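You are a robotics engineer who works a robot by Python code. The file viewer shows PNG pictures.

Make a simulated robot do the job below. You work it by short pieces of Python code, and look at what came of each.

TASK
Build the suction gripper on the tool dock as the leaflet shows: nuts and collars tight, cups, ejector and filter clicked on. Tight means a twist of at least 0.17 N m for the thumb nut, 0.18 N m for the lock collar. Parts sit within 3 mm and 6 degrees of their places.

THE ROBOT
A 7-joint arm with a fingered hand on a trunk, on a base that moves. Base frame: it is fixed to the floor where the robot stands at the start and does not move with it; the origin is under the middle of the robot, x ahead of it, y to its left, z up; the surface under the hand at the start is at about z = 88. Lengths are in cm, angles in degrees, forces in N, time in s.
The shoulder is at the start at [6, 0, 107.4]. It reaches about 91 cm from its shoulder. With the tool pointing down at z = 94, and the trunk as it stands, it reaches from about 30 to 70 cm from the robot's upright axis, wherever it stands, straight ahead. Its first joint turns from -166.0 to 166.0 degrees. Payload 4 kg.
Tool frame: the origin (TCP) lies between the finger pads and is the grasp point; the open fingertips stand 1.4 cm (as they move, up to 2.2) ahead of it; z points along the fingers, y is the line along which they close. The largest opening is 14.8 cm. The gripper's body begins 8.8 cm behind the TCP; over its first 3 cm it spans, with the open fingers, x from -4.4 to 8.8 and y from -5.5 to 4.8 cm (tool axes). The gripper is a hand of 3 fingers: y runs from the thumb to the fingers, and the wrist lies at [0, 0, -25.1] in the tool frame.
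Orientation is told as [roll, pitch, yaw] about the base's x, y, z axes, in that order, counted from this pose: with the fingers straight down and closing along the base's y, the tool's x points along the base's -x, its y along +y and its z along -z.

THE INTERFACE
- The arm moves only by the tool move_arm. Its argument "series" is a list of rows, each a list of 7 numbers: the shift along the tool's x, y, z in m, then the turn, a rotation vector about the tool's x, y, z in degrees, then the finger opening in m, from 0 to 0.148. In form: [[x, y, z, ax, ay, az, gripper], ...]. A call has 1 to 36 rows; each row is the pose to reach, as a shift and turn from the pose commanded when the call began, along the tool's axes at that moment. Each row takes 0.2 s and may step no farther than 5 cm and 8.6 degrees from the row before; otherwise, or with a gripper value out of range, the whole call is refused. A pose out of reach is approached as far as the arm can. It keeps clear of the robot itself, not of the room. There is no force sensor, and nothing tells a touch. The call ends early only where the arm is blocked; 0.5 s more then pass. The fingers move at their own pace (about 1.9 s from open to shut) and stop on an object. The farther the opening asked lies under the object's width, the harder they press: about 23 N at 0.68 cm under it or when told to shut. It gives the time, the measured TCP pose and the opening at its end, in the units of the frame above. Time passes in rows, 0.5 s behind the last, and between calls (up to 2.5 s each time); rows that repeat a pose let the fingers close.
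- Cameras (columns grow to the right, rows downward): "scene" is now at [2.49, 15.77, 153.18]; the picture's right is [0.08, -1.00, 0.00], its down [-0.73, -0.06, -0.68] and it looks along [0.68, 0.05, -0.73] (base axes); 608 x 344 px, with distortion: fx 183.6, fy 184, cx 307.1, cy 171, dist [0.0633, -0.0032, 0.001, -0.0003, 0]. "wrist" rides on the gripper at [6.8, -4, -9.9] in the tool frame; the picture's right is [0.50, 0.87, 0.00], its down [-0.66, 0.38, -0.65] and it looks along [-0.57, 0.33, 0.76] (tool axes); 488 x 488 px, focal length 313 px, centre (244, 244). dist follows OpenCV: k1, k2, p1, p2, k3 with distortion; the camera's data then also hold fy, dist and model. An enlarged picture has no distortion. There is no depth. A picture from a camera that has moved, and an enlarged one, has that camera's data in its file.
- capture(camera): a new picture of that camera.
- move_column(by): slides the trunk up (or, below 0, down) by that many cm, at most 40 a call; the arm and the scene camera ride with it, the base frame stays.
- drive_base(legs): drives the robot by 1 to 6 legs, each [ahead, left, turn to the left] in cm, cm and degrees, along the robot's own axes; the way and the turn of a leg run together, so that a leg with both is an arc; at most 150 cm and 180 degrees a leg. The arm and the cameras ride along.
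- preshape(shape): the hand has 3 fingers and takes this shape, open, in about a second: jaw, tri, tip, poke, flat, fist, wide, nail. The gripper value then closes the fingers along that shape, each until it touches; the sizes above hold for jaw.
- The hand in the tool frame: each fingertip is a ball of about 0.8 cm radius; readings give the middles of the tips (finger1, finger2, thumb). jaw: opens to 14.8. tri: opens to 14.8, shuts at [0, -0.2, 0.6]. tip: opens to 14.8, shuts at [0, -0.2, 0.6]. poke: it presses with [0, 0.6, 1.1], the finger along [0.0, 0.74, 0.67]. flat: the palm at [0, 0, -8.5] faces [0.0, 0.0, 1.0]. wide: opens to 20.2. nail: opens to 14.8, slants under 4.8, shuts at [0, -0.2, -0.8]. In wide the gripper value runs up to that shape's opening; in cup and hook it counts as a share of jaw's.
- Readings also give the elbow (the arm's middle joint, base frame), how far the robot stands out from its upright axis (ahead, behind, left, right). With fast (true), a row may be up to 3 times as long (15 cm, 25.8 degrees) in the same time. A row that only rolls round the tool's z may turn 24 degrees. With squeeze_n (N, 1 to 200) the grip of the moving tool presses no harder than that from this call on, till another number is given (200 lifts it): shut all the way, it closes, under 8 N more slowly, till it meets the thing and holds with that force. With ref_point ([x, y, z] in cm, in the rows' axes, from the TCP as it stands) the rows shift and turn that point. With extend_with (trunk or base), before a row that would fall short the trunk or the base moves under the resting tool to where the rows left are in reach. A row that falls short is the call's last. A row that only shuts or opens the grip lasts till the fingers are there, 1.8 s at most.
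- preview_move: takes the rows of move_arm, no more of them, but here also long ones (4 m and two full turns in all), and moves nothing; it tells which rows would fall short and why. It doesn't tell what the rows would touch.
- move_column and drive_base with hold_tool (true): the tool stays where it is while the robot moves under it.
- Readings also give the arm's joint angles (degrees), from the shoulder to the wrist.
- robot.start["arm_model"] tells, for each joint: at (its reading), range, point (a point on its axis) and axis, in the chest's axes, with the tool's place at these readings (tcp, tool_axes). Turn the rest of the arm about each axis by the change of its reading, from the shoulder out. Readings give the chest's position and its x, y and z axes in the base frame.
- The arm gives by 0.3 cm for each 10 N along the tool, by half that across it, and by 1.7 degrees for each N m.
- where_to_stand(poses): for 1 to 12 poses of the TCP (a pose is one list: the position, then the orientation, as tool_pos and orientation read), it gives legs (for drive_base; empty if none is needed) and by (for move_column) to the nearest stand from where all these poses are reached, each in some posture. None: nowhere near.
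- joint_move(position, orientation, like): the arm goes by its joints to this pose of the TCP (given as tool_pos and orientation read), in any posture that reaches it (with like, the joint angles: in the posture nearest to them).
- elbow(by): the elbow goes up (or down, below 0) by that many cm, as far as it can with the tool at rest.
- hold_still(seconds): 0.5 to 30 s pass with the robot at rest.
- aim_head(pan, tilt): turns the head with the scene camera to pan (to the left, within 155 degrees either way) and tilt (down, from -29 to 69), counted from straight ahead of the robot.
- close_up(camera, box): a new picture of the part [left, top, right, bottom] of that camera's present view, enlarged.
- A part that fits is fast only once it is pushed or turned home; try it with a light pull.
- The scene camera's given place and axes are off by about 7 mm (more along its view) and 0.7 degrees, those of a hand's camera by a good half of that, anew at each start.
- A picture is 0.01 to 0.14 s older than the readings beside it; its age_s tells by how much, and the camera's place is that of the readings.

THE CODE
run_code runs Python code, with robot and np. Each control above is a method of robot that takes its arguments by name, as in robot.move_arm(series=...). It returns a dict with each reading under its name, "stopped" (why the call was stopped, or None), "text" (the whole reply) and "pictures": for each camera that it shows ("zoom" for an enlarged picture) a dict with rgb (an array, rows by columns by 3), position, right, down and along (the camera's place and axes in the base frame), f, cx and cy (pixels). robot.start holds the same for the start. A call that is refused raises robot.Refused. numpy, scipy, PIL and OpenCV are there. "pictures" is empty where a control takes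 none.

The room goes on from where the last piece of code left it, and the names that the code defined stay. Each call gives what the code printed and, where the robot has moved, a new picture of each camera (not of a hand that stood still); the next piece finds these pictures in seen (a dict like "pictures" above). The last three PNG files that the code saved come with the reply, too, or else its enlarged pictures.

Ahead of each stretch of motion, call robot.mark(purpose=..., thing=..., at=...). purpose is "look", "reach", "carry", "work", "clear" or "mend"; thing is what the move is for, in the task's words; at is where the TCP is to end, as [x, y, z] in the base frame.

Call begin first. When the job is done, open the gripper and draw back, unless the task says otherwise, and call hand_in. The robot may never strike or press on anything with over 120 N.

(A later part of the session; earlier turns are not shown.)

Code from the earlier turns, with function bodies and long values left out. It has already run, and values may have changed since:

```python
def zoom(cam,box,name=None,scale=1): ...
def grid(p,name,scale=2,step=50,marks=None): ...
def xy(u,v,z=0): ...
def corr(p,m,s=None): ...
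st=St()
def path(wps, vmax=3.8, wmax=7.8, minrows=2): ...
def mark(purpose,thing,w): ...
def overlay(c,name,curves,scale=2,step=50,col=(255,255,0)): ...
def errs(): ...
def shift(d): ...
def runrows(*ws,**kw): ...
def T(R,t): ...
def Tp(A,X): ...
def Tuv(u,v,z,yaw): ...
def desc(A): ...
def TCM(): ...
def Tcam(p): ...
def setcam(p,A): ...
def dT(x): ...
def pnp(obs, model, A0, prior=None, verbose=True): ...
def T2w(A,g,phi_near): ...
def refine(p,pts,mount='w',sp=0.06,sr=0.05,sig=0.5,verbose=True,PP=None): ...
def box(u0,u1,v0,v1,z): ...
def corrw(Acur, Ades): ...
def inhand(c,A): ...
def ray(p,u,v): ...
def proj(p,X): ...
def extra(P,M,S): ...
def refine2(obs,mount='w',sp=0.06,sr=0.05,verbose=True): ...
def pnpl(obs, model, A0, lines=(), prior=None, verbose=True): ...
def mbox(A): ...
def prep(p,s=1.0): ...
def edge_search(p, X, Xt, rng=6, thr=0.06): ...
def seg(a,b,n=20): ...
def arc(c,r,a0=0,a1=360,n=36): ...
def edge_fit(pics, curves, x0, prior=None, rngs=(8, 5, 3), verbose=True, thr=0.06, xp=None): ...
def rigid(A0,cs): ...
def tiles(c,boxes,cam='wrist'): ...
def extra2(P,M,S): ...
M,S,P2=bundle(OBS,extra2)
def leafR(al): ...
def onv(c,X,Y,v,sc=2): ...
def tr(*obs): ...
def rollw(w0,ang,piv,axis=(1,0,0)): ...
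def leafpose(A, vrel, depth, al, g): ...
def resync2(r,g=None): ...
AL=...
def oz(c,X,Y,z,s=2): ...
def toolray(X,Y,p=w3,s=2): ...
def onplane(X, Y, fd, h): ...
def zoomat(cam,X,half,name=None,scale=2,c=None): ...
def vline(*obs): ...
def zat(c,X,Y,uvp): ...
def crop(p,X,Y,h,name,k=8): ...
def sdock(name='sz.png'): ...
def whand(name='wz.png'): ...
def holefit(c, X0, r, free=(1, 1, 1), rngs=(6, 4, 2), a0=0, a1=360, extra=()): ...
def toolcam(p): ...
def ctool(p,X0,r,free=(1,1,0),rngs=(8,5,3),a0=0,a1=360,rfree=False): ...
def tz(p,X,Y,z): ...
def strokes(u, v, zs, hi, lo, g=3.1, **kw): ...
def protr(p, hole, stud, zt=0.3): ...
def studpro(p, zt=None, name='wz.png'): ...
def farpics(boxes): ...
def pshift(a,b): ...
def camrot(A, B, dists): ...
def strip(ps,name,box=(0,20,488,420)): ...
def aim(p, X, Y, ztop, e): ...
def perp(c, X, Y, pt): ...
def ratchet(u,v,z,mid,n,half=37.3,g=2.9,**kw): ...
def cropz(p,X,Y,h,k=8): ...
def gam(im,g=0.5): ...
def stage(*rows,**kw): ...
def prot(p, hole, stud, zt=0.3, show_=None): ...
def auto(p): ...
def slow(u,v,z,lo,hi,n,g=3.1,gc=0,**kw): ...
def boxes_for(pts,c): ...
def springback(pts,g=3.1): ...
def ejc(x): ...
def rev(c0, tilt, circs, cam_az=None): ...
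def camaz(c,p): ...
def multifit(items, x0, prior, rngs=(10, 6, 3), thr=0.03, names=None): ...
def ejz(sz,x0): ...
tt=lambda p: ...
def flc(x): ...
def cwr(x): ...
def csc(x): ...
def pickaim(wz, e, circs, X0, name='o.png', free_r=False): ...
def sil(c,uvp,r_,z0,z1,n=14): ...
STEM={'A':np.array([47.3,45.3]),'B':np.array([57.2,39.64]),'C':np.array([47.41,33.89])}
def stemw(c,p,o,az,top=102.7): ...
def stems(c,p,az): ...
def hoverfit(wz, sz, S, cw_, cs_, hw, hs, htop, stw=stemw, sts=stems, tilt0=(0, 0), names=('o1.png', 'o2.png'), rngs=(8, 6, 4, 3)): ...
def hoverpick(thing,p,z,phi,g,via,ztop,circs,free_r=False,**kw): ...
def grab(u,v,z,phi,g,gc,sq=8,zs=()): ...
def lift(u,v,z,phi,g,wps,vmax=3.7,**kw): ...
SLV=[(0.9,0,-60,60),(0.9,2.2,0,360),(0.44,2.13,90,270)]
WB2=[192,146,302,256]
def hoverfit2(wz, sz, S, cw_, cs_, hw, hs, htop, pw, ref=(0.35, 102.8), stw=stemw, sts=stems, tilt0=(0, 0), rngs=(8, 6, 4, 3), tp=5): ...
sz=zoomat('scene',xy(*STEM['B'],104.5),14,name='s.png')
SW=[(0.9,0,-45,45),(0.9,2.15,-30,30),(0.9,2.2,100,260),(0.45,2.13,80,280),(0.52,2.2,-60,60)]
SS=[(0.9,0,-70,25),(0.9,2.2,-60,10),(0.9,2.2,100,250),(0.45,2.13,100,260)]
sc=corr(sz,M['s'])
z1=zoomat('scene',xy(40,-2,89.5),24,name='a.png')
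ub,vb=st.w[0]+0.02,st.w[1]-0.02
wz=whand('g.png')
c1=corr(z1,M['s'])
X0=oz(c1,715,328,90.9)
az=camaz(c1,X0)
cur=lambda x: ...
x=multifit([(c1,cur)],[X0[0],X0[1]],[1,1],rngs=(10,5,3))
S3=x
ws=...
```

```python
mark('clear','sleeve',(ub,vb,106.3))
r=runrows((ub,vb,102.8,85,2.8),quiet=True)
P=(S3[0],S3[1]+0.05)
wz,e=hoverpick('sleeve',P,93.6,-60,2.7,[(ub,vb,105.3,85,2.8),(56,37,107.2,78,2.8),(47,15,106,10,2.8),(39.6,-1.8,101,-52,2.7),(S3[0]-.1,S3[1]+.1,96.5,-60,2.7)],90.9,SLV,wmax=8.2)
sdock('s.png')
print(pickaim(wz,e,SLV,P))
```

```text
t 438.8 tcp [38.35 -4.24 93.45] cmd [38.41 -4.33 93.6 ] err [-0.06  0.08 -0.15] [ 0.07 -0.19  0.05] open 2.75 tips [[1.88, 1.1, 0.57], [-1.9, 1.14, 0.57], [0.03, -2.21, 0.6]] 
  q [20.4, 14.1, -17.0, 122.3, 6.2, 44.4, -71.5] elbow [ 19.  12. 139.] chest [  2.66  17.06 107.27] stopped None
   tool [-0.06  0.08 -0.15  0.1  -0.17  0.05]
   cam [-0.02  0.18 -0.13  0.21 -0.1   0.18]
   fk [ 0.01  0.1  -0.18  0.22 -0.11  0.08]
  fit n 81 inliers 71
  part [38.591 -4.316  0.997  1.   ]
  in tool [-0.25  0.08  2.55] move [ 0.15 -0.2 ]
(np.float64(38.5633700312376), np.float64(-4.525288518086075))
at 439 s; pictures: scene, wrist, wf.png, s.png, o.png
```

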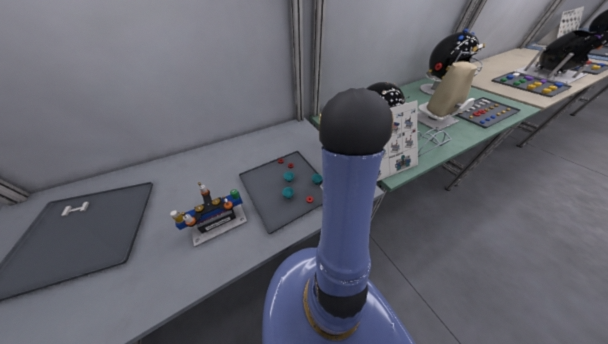

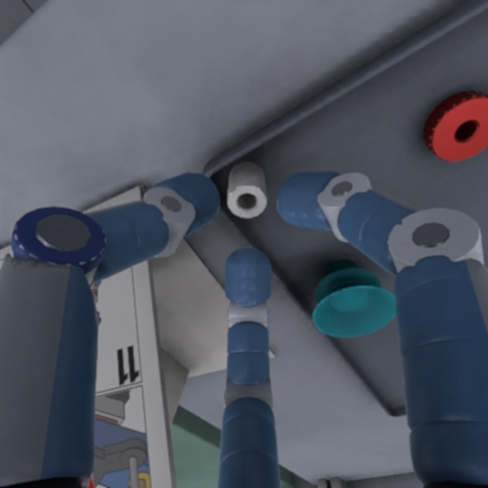

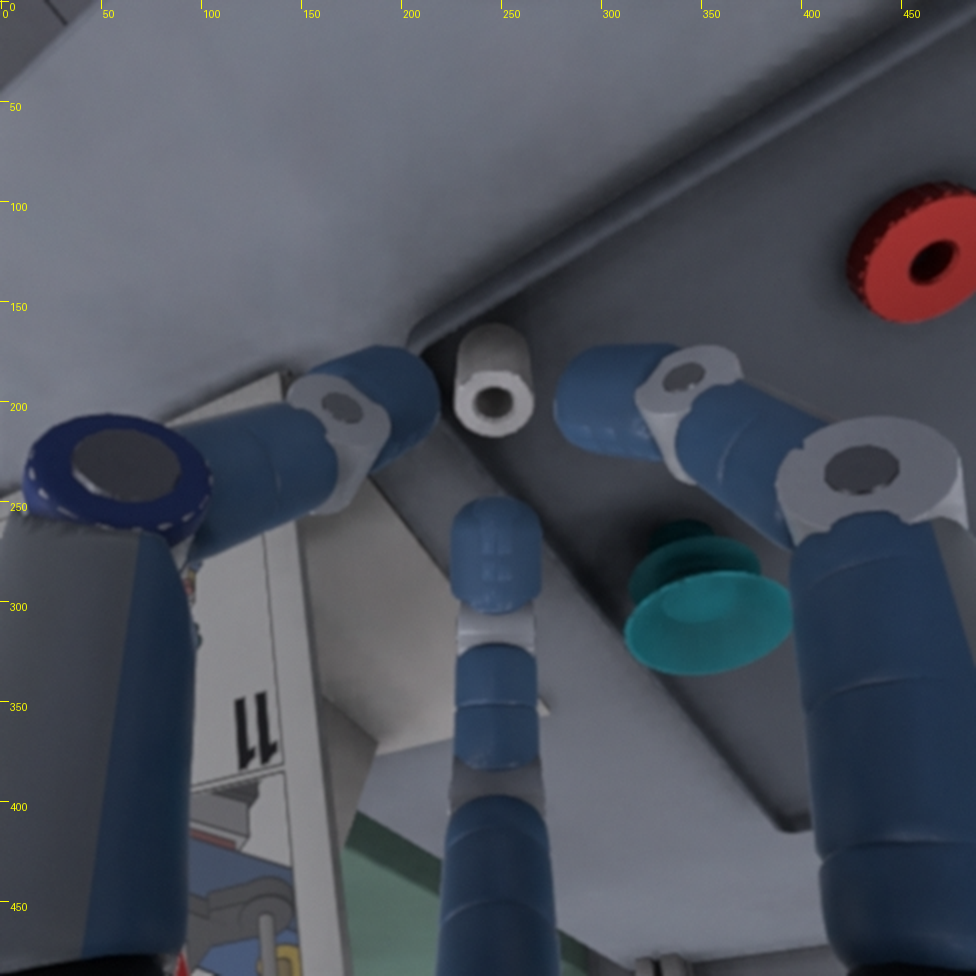

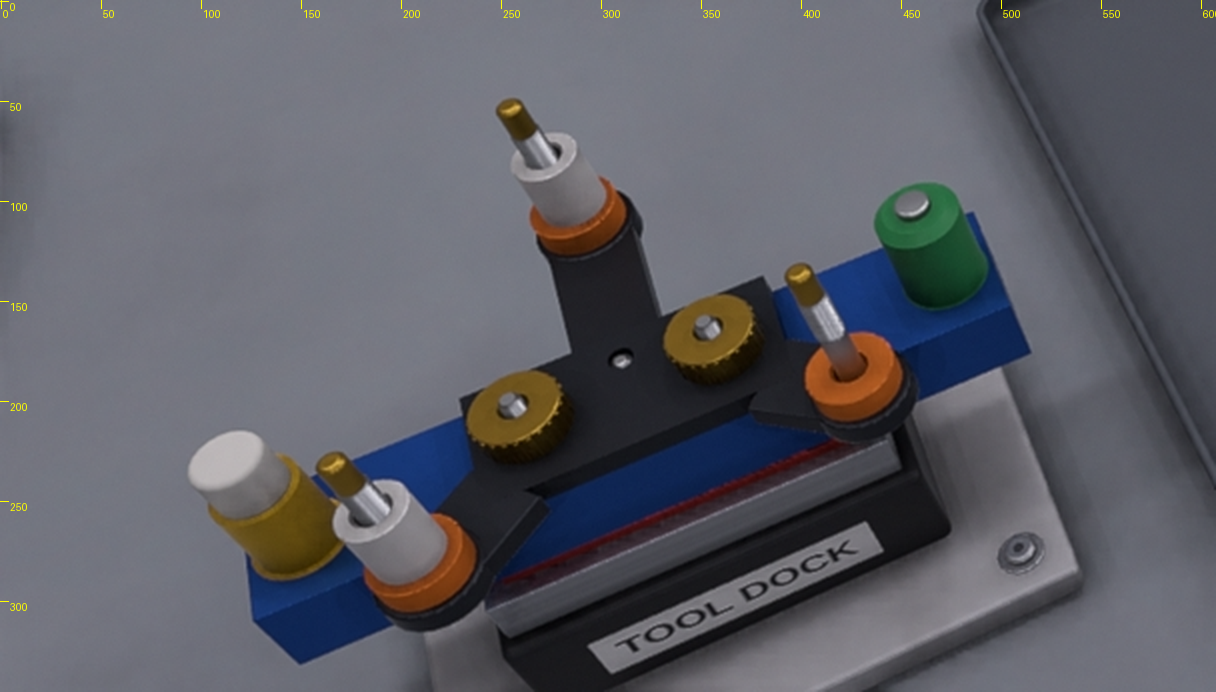

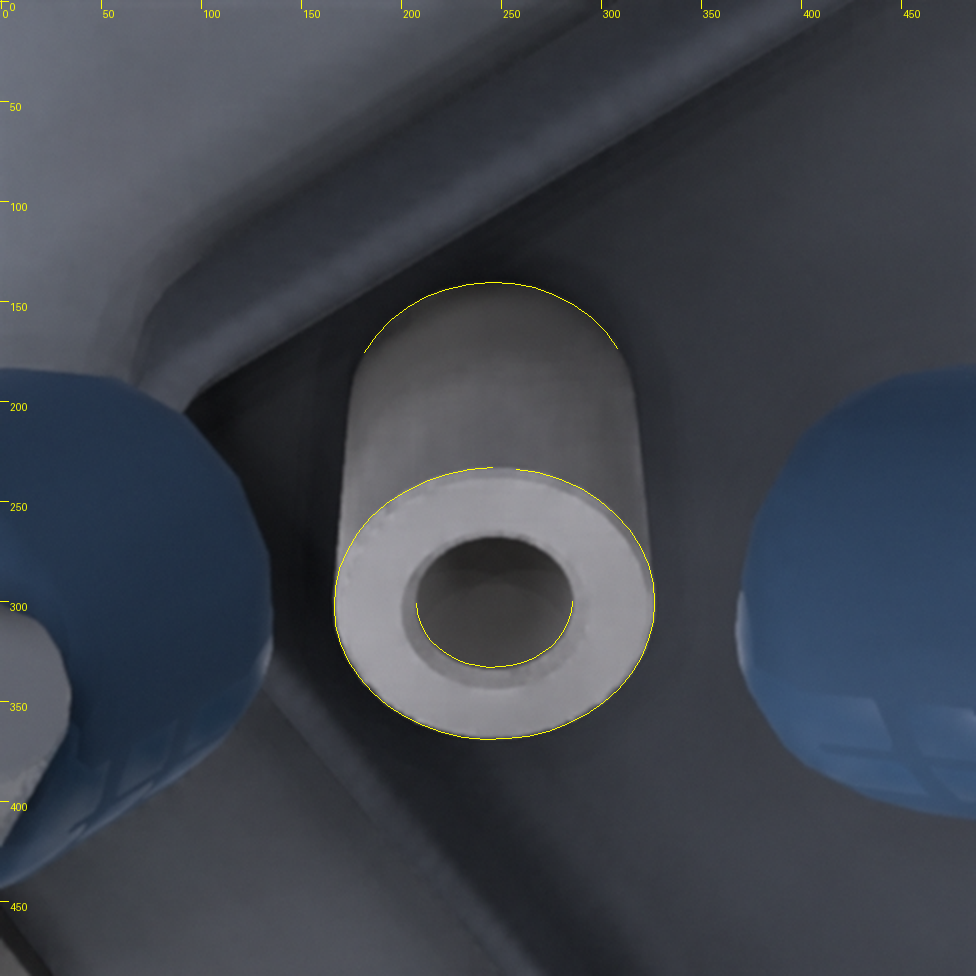

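```python
zt=zoomat('scene',xy(52,5,89.5),30,name='a.png'); ct=corr(zt,M['s'])
wf=zoom('wrist',[0,0,488,488])
wcup=zoomat('wrist',xy(47.5,-2.4,90.6),55,name='b.png',c=wf)
wcol=zoom('wrist',[408,86,488,166]); grid(wcol,'c.png',2)
```

```text
at 439 s; pictures: a.png, b.png, c.png
```

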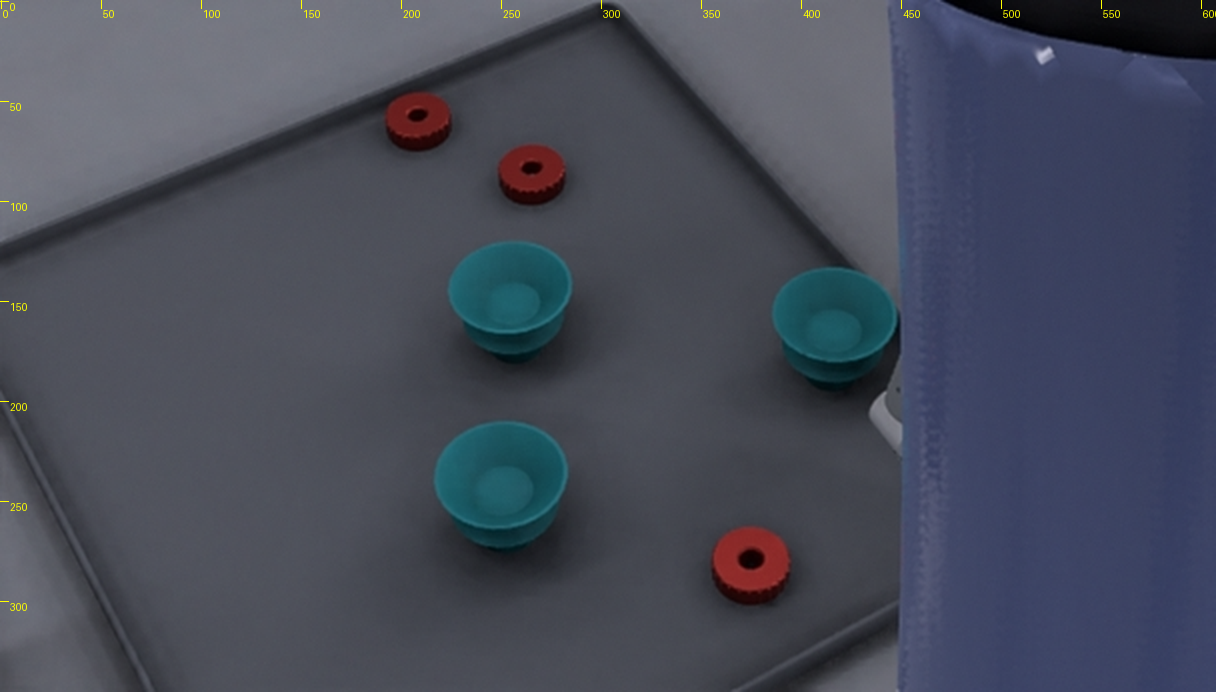

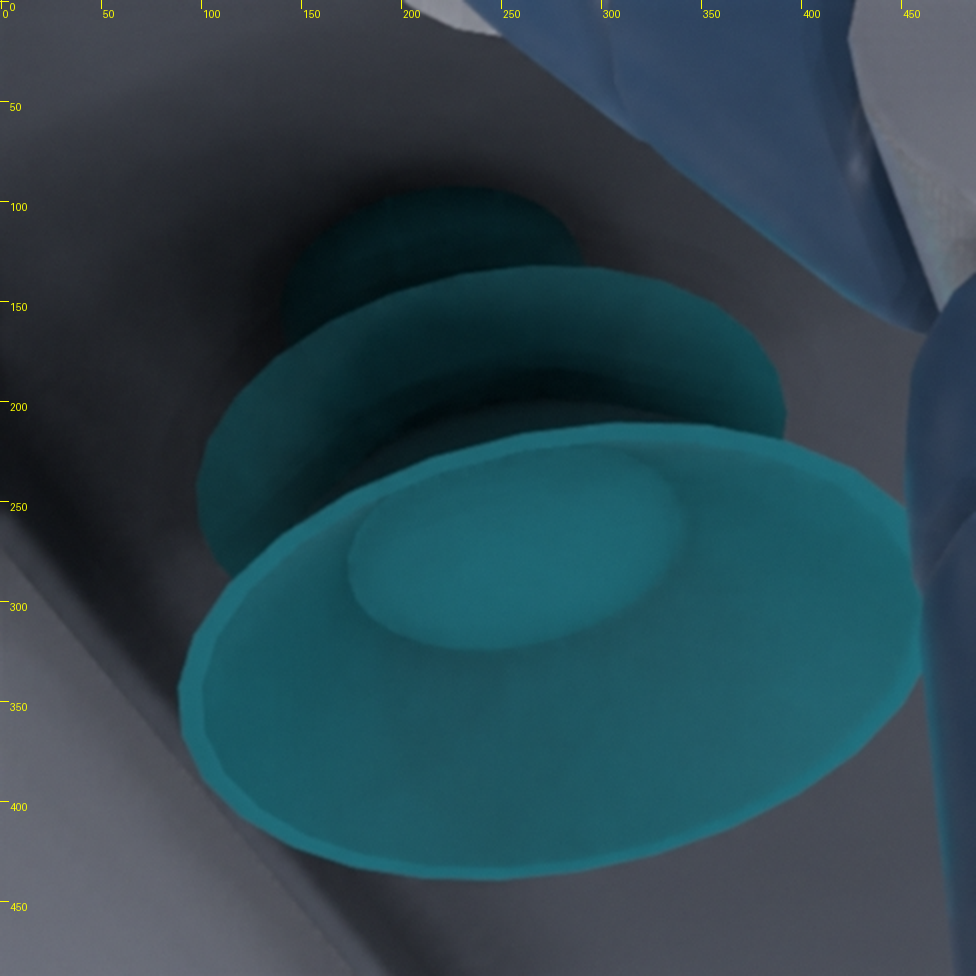

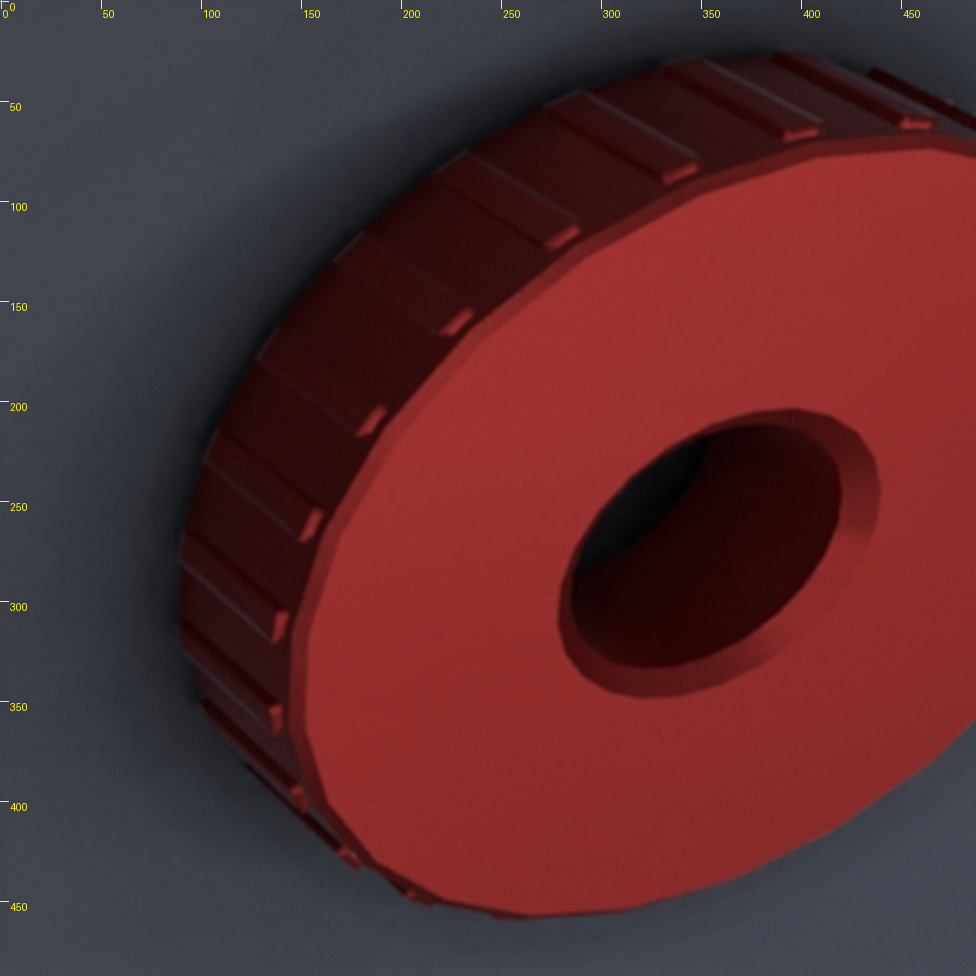

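```python
COLP={};CUPP={}
for k,px in (('1',(751,558)),('2',(418,115)),('3',(532,167))):
    X0=oz(ct,*px,89.6); az=camaz(ct,X0)
    cur=lambda x:rev([x[0],x[1],88.7],(0,0),[(x[2],0,-70,70),(x[2],x[3],90,270),(0.45,x[3],0,360)],az)
    x=multifit([(ct,cur)],[X0[0],X0[1],1.3,0.9],[1,1,1,1],rngs=(10,6,4,3)); print('col',k,x.round(2)); COLP[k]=x[:2]
for k,px in (('1',(501,475)),('2',(510,287)),('3',(834,314))):
    X0=oz(ct,*px,92.06); az=camaz(ct,X0)
    cur=lambda x:rev([x[0],x[1],88.7],(0,0),[(x[2],3.36,0,360)],az)
    x=multifit([(ct,cur)],[X0[0],X0[1],2.3],[1,1,1],rngs=(10,6,4,3)); print('cup',k,x.round(2)); CUPP[k]=x[:2]
cw=corr(wcup,M['w']); aw=camaz(cw,CUPP['3']); as_=camaz(ct,CUPP['3'])
# profile of the cup from both cameras
from PIL import Image
b=(np.clip((wcup['rgb']/255.)**0.5,0,1)*255).astype(np.uint8); wb=dict(cw); wb['rgb']=b
cur=lambda x:rev([x[0],x[1],88.7],(0,0),[(x[2],x[3],0,360),(x[4],x[5],-85,85),(x[6],0,-75,75),(x[7],x[8],60,300)],aw)
x0=[47.55,-2.35,2.3,3.36,1.9,1.9,1.05,1.1,2.4]
overlay(wb,'o.png',[c[0] for c in cur(x0)])
```

```text
fit n 84 inliers 84
col 1 [40.83  5.25  1.39  0.88]
  fit n 84 inliers 66
col 2 [68.07  6.02  1.39  0.89]
  fit n 84 inliers 84
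col 3 [62.68  3.17  1.39  0.85]
  fit n 45 inliers 45
cup 1 [47.01 12.05  2.4 ]
  fit n 45 inliers 45
cup 2 [54.92  7.78  2.39]
  fit n 45 inliers 44
cup 3 [47.48 -2.35  2.39]
at 439 s; pictures: o.png
```

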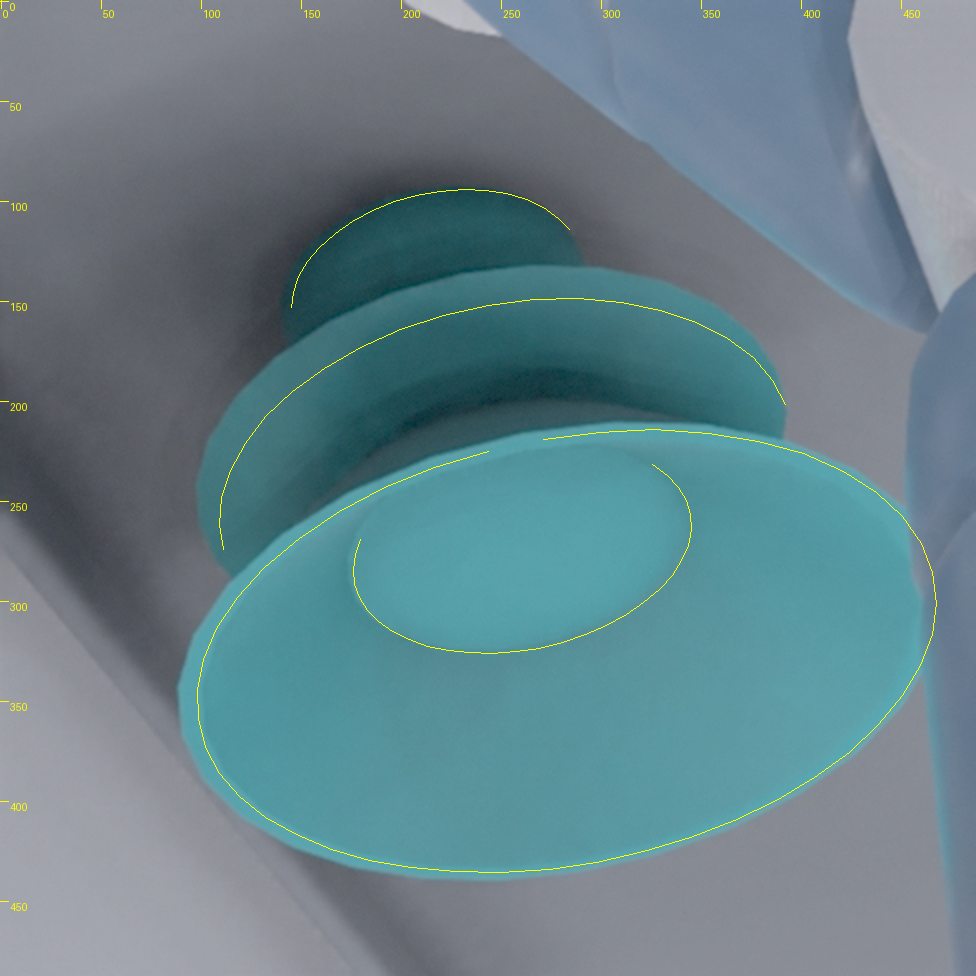

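```python
x0=[47.55,-2.42,2.38,3.36,2.0,1.65,1.08,1.1,2.38]
xc=multifit([(wb,cur)],x0,[.1,.1,.3,.1,.3,.4,.3,.3,.3],rngs=(12,8,5,3),thr=0.015,names=['cupfit.png']); print(xc.round(2))
us,vs=38.53,-4.48
mark('reach','sleeve',(us,vs,91.0))
wz=grab(us,vs,91.0,-60,2.65,1.45,8)
```

```text
fit n 114 inliers 111
[47.53 -2.39  2.37  3.37  1.97  1.67  1.08  1.08  2.38]
t 439.9 tcp [38.46 -4.37 91.02] cmd [38.53 -4.48 91.  ] err [-0.07  0.11  0.02] [-0.06 -0.13  0.15] open 2.79 tips [[1.88, 1.1, 0.57], [-1.9, 1.14, 0.57], [-0.02, -2.15, 0.55]] 
  q [21.2, 17.4, -16.4, 122.9, 7.6, 40.5, -72.9] elbow [ 21.  12. 138.] chest [  2.62  17.08 107.29] stopped None
t 440.6 tcp [38.42 -4.36 90.99] cmd [38.53 -4.48 91.  ] err [-0.11  0.12 -0.01] [0.   0.   0.15] open 1.89 tips [[1.41, 0.81, 0.54], [-1.38, 0.78, 0.55], [-0.01, -1.74, 0.48]] 
  q [21.1, 17.4, -16.4, 123.0, 7.4, 40.5, -72.7] elbow [ 21.  12. 138.] chest [  2.61  17.06 107.27] stopped None
at 441 s; pictures: scene, wrist, cupfit.png, g.png
```

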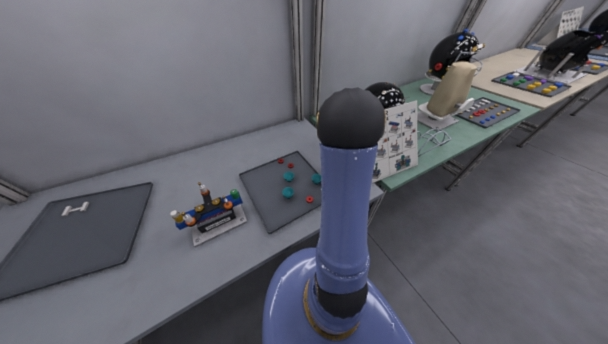

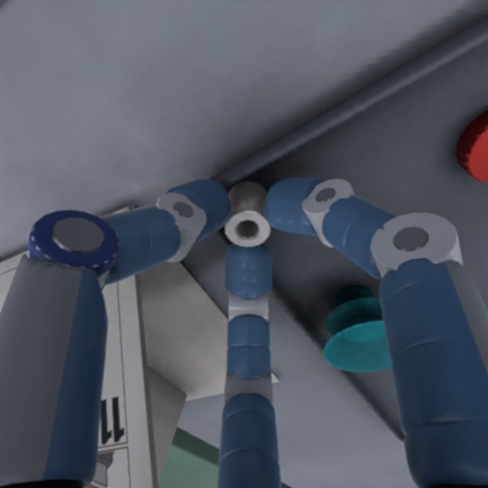

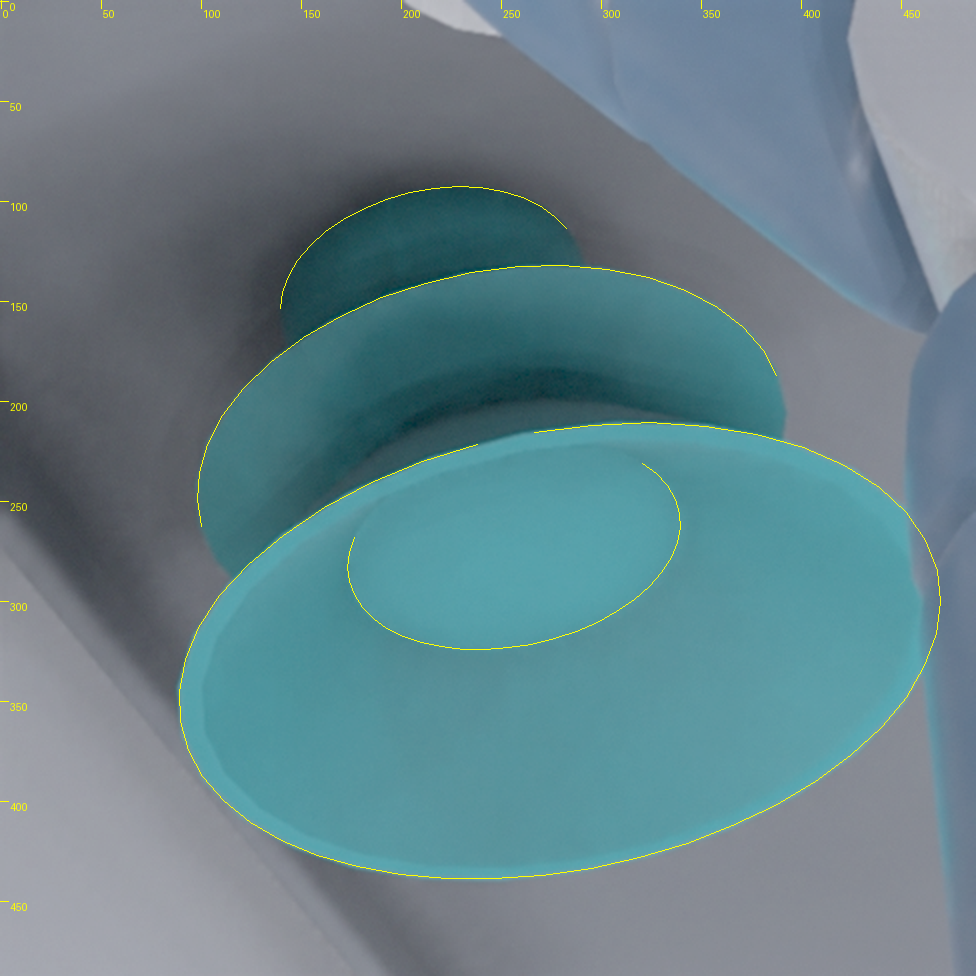

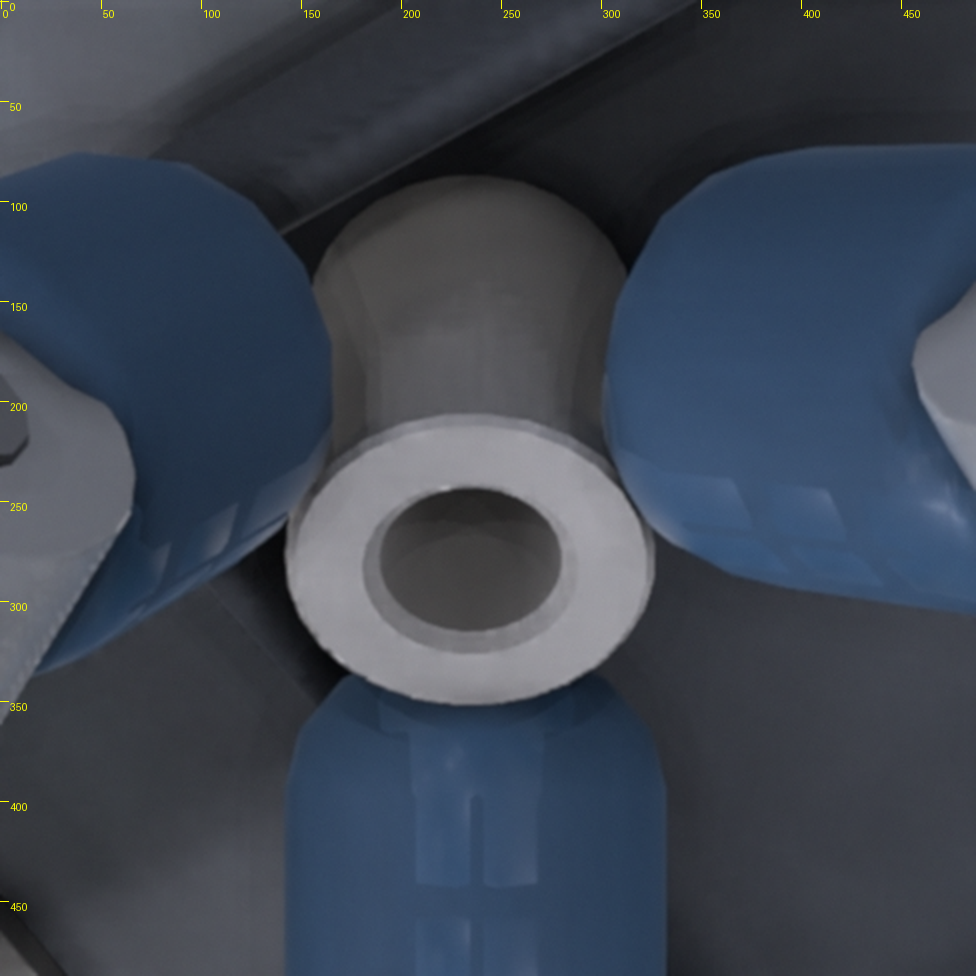

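```python
uc,vc=STEM['C']+np.array([-0.05,-0.22])
mark('carry','sleeve',(uc,vc,107.0))
r=lift(us,vs,91.0,-60,1.45,[(38.9,-2.6,99,-54,1.45),(42.5,12,105,5,1.45),(46.5,29,108,73,1.45),(uc,vc,107.0,85,1.45)],vmax=3.8)
e=errs(); wz=zoom('wrist',WB2); grid(wz,'w.png',2); sz=zoomat('scene',xy(*STEM['C'],104.5),14,name='s.png')
```

```text
t 445.9 tcp [ 47.32  33.68 106.97] cmd [ 47.36  33.67 107.  ] err [-0.04  0.01 -0.03] [ 0.12  0.07 -0.05] open 1.83 tips [[1.28, 0.7, 0.47], [-1.3, 0.69, 0.56], [0.05, -1.5, 0.48]] 
  q [-10.4, 12.1, 15.0, 98.0, -3.2, 70.3, -148.9] elbow [ 19.  20. 140.] chest [  2.64  17.06 107.27] stopped None
   tool [-0.04  0.01 -0.03  0.11  0.09 -0.05]
   cam [-0.05  0.01 -0.09  0.03  0.09 -0.06]
   fk [-0.02  0.01 -0.06  0.09  0.01 -0.  ]
at 446 s; pictures: scene, wrist, w.png, s.png
```

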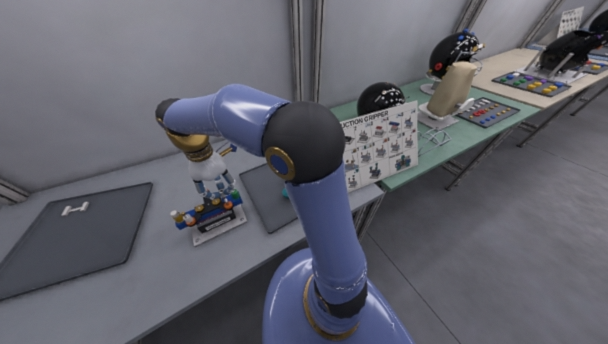

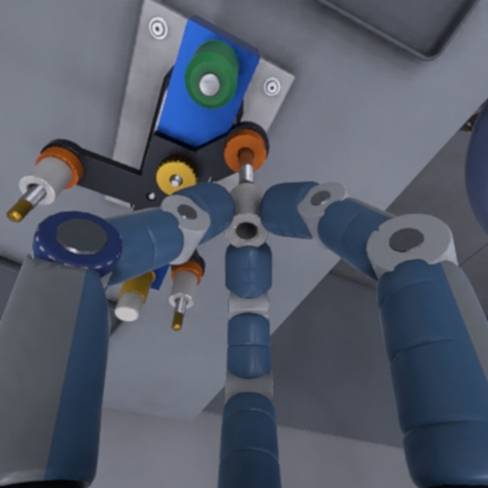

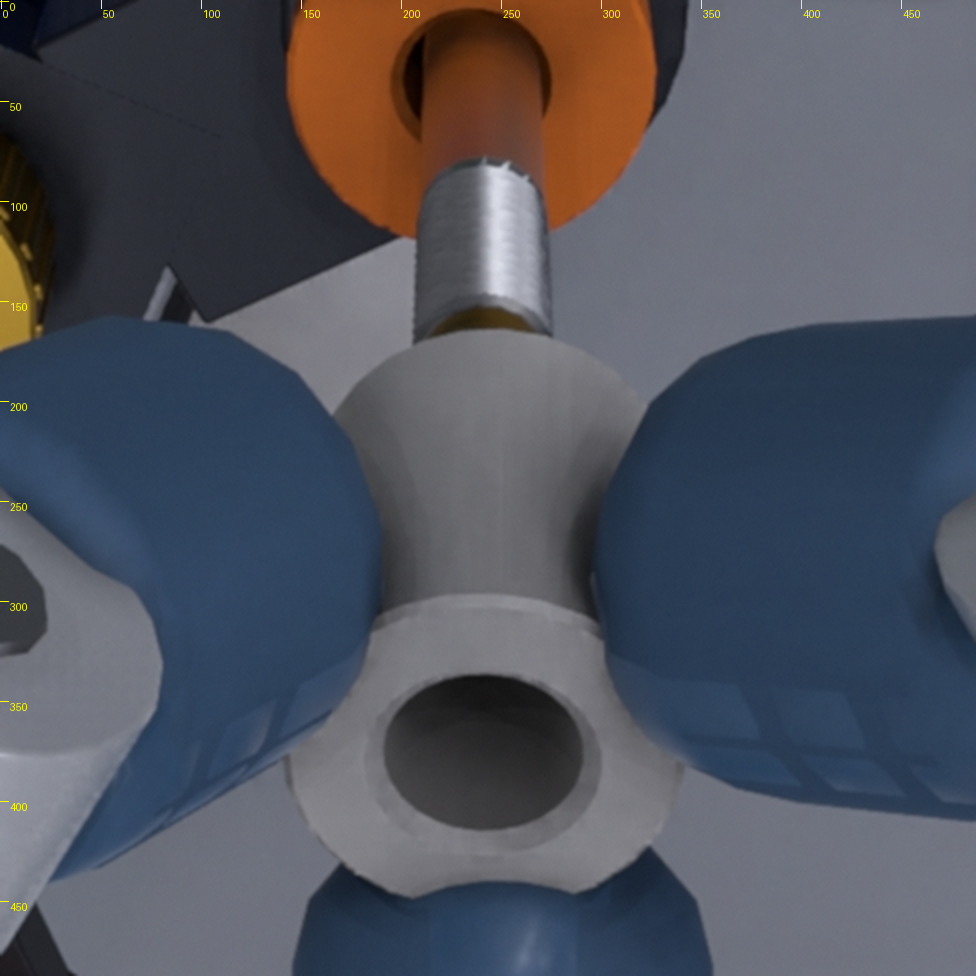

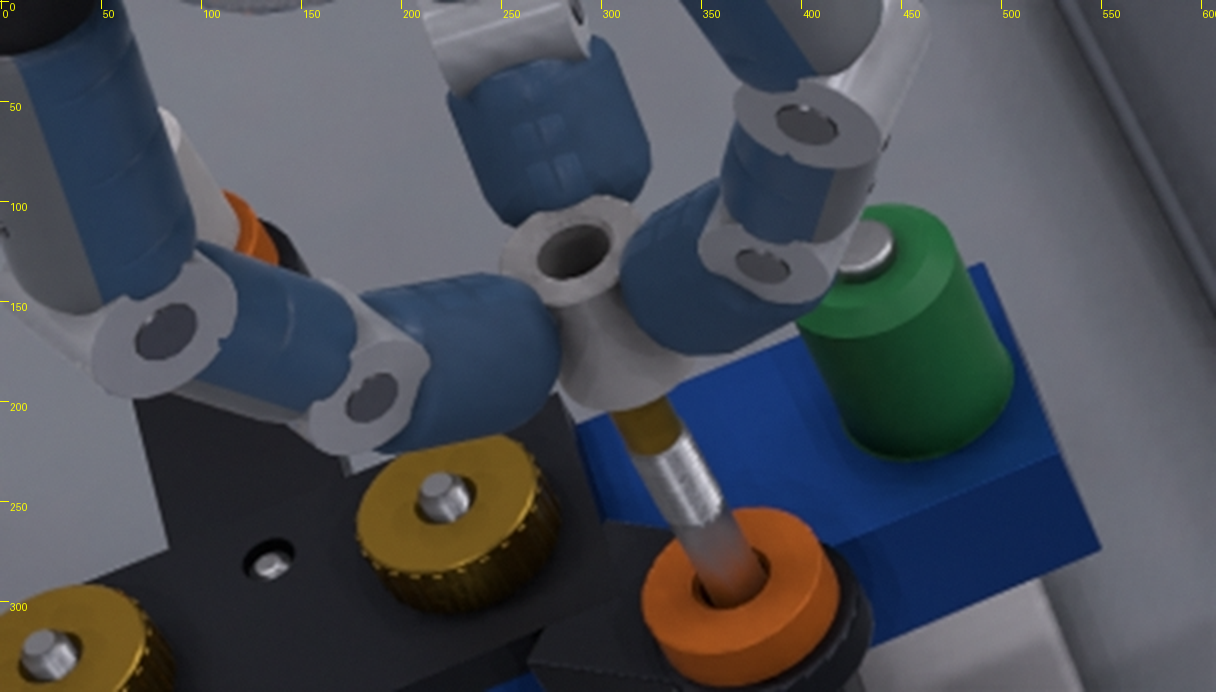

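```python
SW2=[(0.9,0,-45,45),(0.9,2.15,-30,30),(0.9,2.2,100,140),(0.9,2.2,220,260),(0.45,2.13,80,280),(0.52,2.2,-60,60)]
SS2=[(0.9,0,-65,25),(0.9,2.2,-45,10),(0.9,2.2,110,150),(0.9,2.2,200,250),(0.45,2.13,100,260)]
sc=corr(sz,M['s'])
x=hoverfit2(wz,sc,STEM['C'],SW2,SS2,(485,755),(574,250),2.2,(483,307),rngs=(12,8,5,3))
```

```text
start [-0.13  0.09  0.19] [ 47.51  33.68 106.57] [0.01 0.01]
  fit n 226 inliers 165
  foot [ 47.45  33.63 104.42] lean [0.8 2.4] stem [47.39 33.9 ] wrist off [-0.16  0.17  0.03] | offset at foot [ 0.063 -0.267]
at 446 s; pictures: fit.png
```

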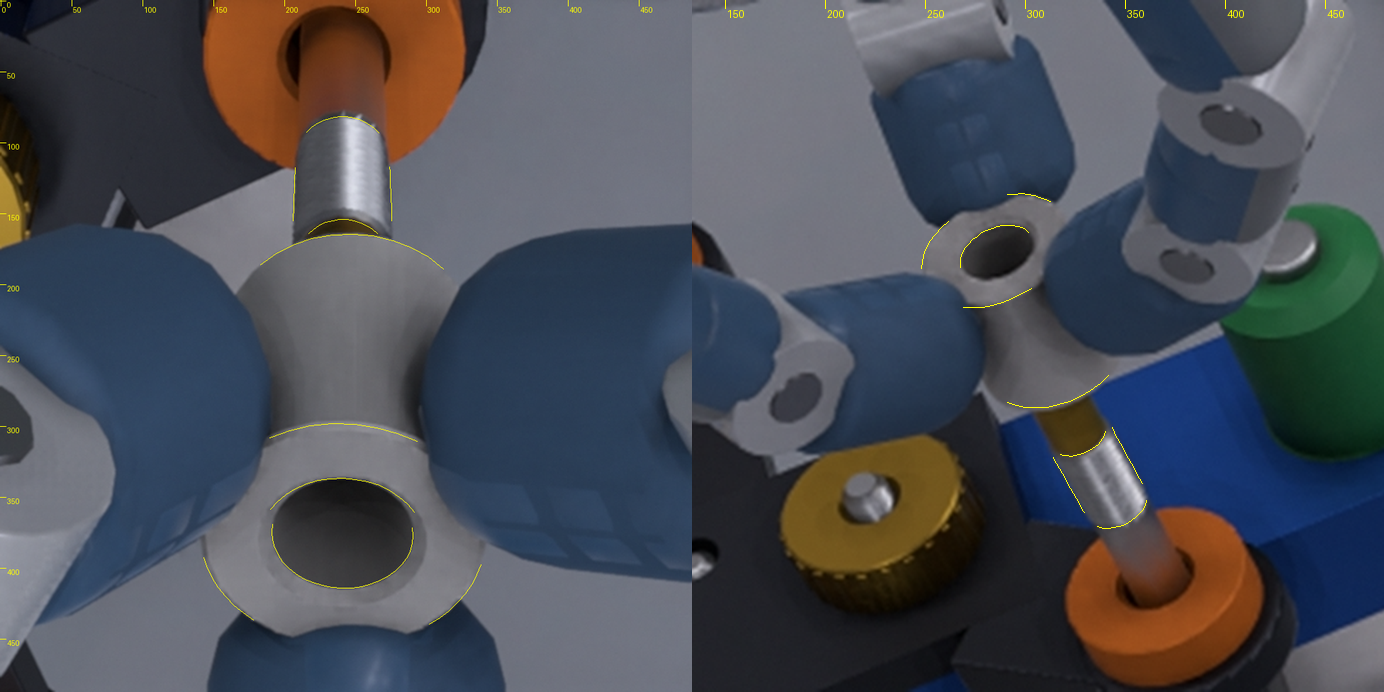

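```python
uc,vc=st.w[0]-0.05,st.w[1]+0.18
r=runrows((uc,vc,106.85,85,1.45),(uc,vc,106.7,85,1.45))
e=errs(); wz=zoom('wrist',WB2); sz=zoomat('scene',xy(*STEM['C'],104.5),14); sc=corr(sz,M['s'])
grid(wz,'w.png',2); grid(sz,'s.png',2)
```

```text
t 446.6 tcp [ 47.36  33.95 106.64] cmd [ 47.31  33.85 106.7 ] err [ 0.05  0.1  -0.06] [ 0.1  -0.03 -0.15] open 1.83 tips [[1.28, 0.7, 0.47], [-1.3, 0.69, 0.56], [0.05, -1.5, 0.48]] 
  q [-10.6, 12.3, 15.1, 98.3, -3.2, 69.8, -148.5] elbow [ 19.  20. 139.] chest [  2.66  17.07 107.27] stopped None
   tool [ 0.05  0.1  -0.06  0.1  -0.01 -0.15]
   cam [ 0.11 -0.06 -0.12  0.09  0.07 -0.15]
   fk [-0.    0.06 -0.07  0.17  0.04 -0.09]
at 447 s; pictures: scene, wrist, w.png, s.png
```

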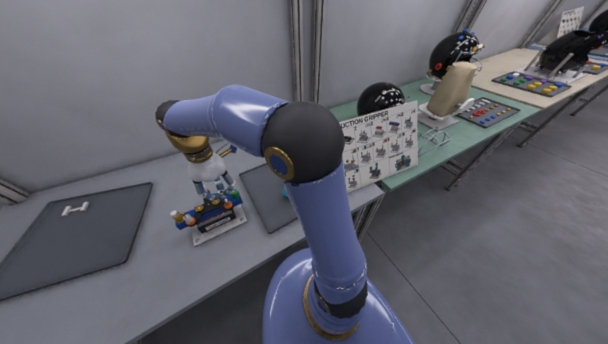

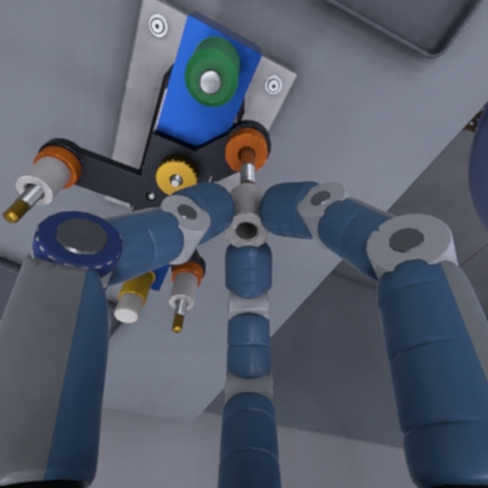

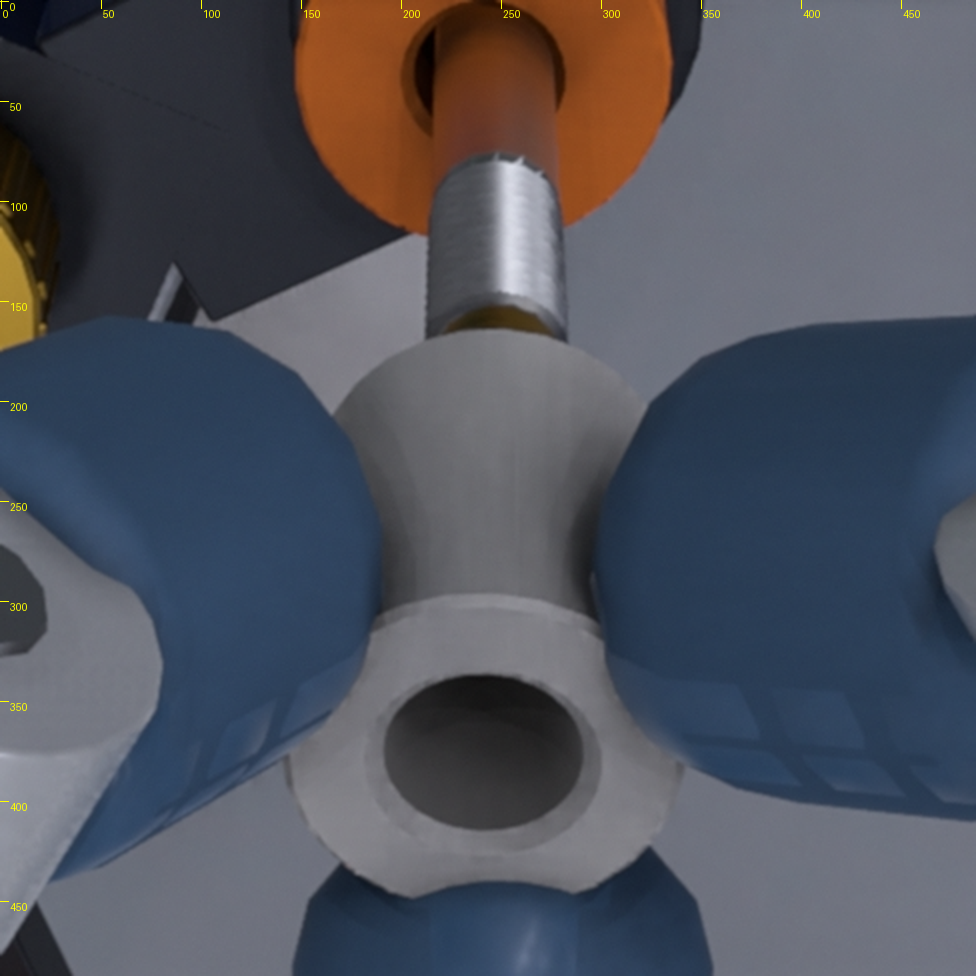

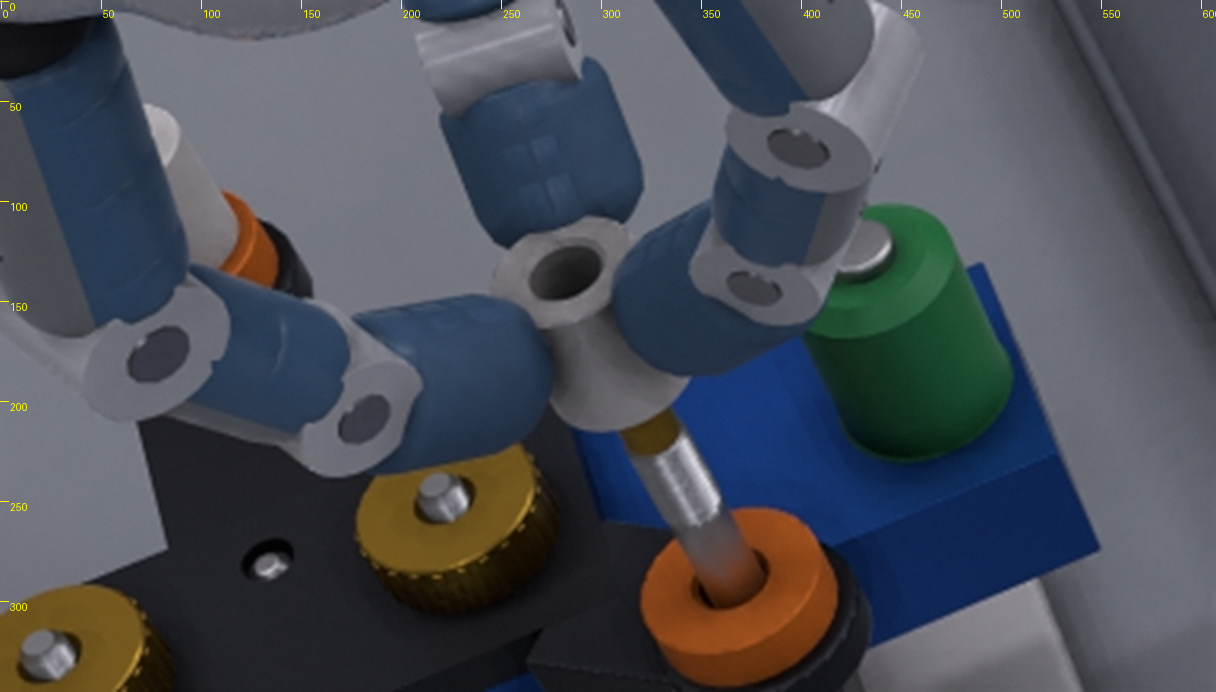

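```python
x=hoverfit2(wz,sc,STEM['C'],SW2,SS2,(485,755),(567,271),2.2,(497,306),rngs=(12,8,5,3))
off=x[:2]-x[5:7]
if np.linalg.norm(off)<0.12:
    uc,vc=st.w[0]-0.4*off[0],st.w[1]-0.4*off[1]-0.02
    r=runrows(*[(uc,vc,z,85,1.45) for z in (106.4,106.0,105.4,104.7,104.0,103.4,103.1)])
    wz=whand('g.png')
```

```text
start [-0.03  0.02  0.13] [ 47.5   33.88 106.26] [0.01 0.01]
  fit n 226 inliers 170
  foot [ 47.44  33.84 104.12] lean [0.9 2.3] stem [47.38 33.92] wrist off [-0.04  0.07  0.  ] | offset at foot [ 0.054 -0.075]
t 448.5 tcp [ 47.27  33.93 102.96] cmd [ 47.29  33.86 103.1 ] err [-0.01  0.07 -0.14] [ 0.12  0.07 -0.15] open 1.76 tips [[1.1, 0.61, 0.57], [-1.13, 0.69, 0.4], [0.02, -1.34, 0.44]] 
  q [-10.6, 14.2, 15.1, 102.4, -3.9, 63.9, -147.9] elbow [ 20.  20. 139.] chest [  2.65  17.06 107.27] stopped None
at 448 s; pictures: scene, wrist, fit.png, g.png
```

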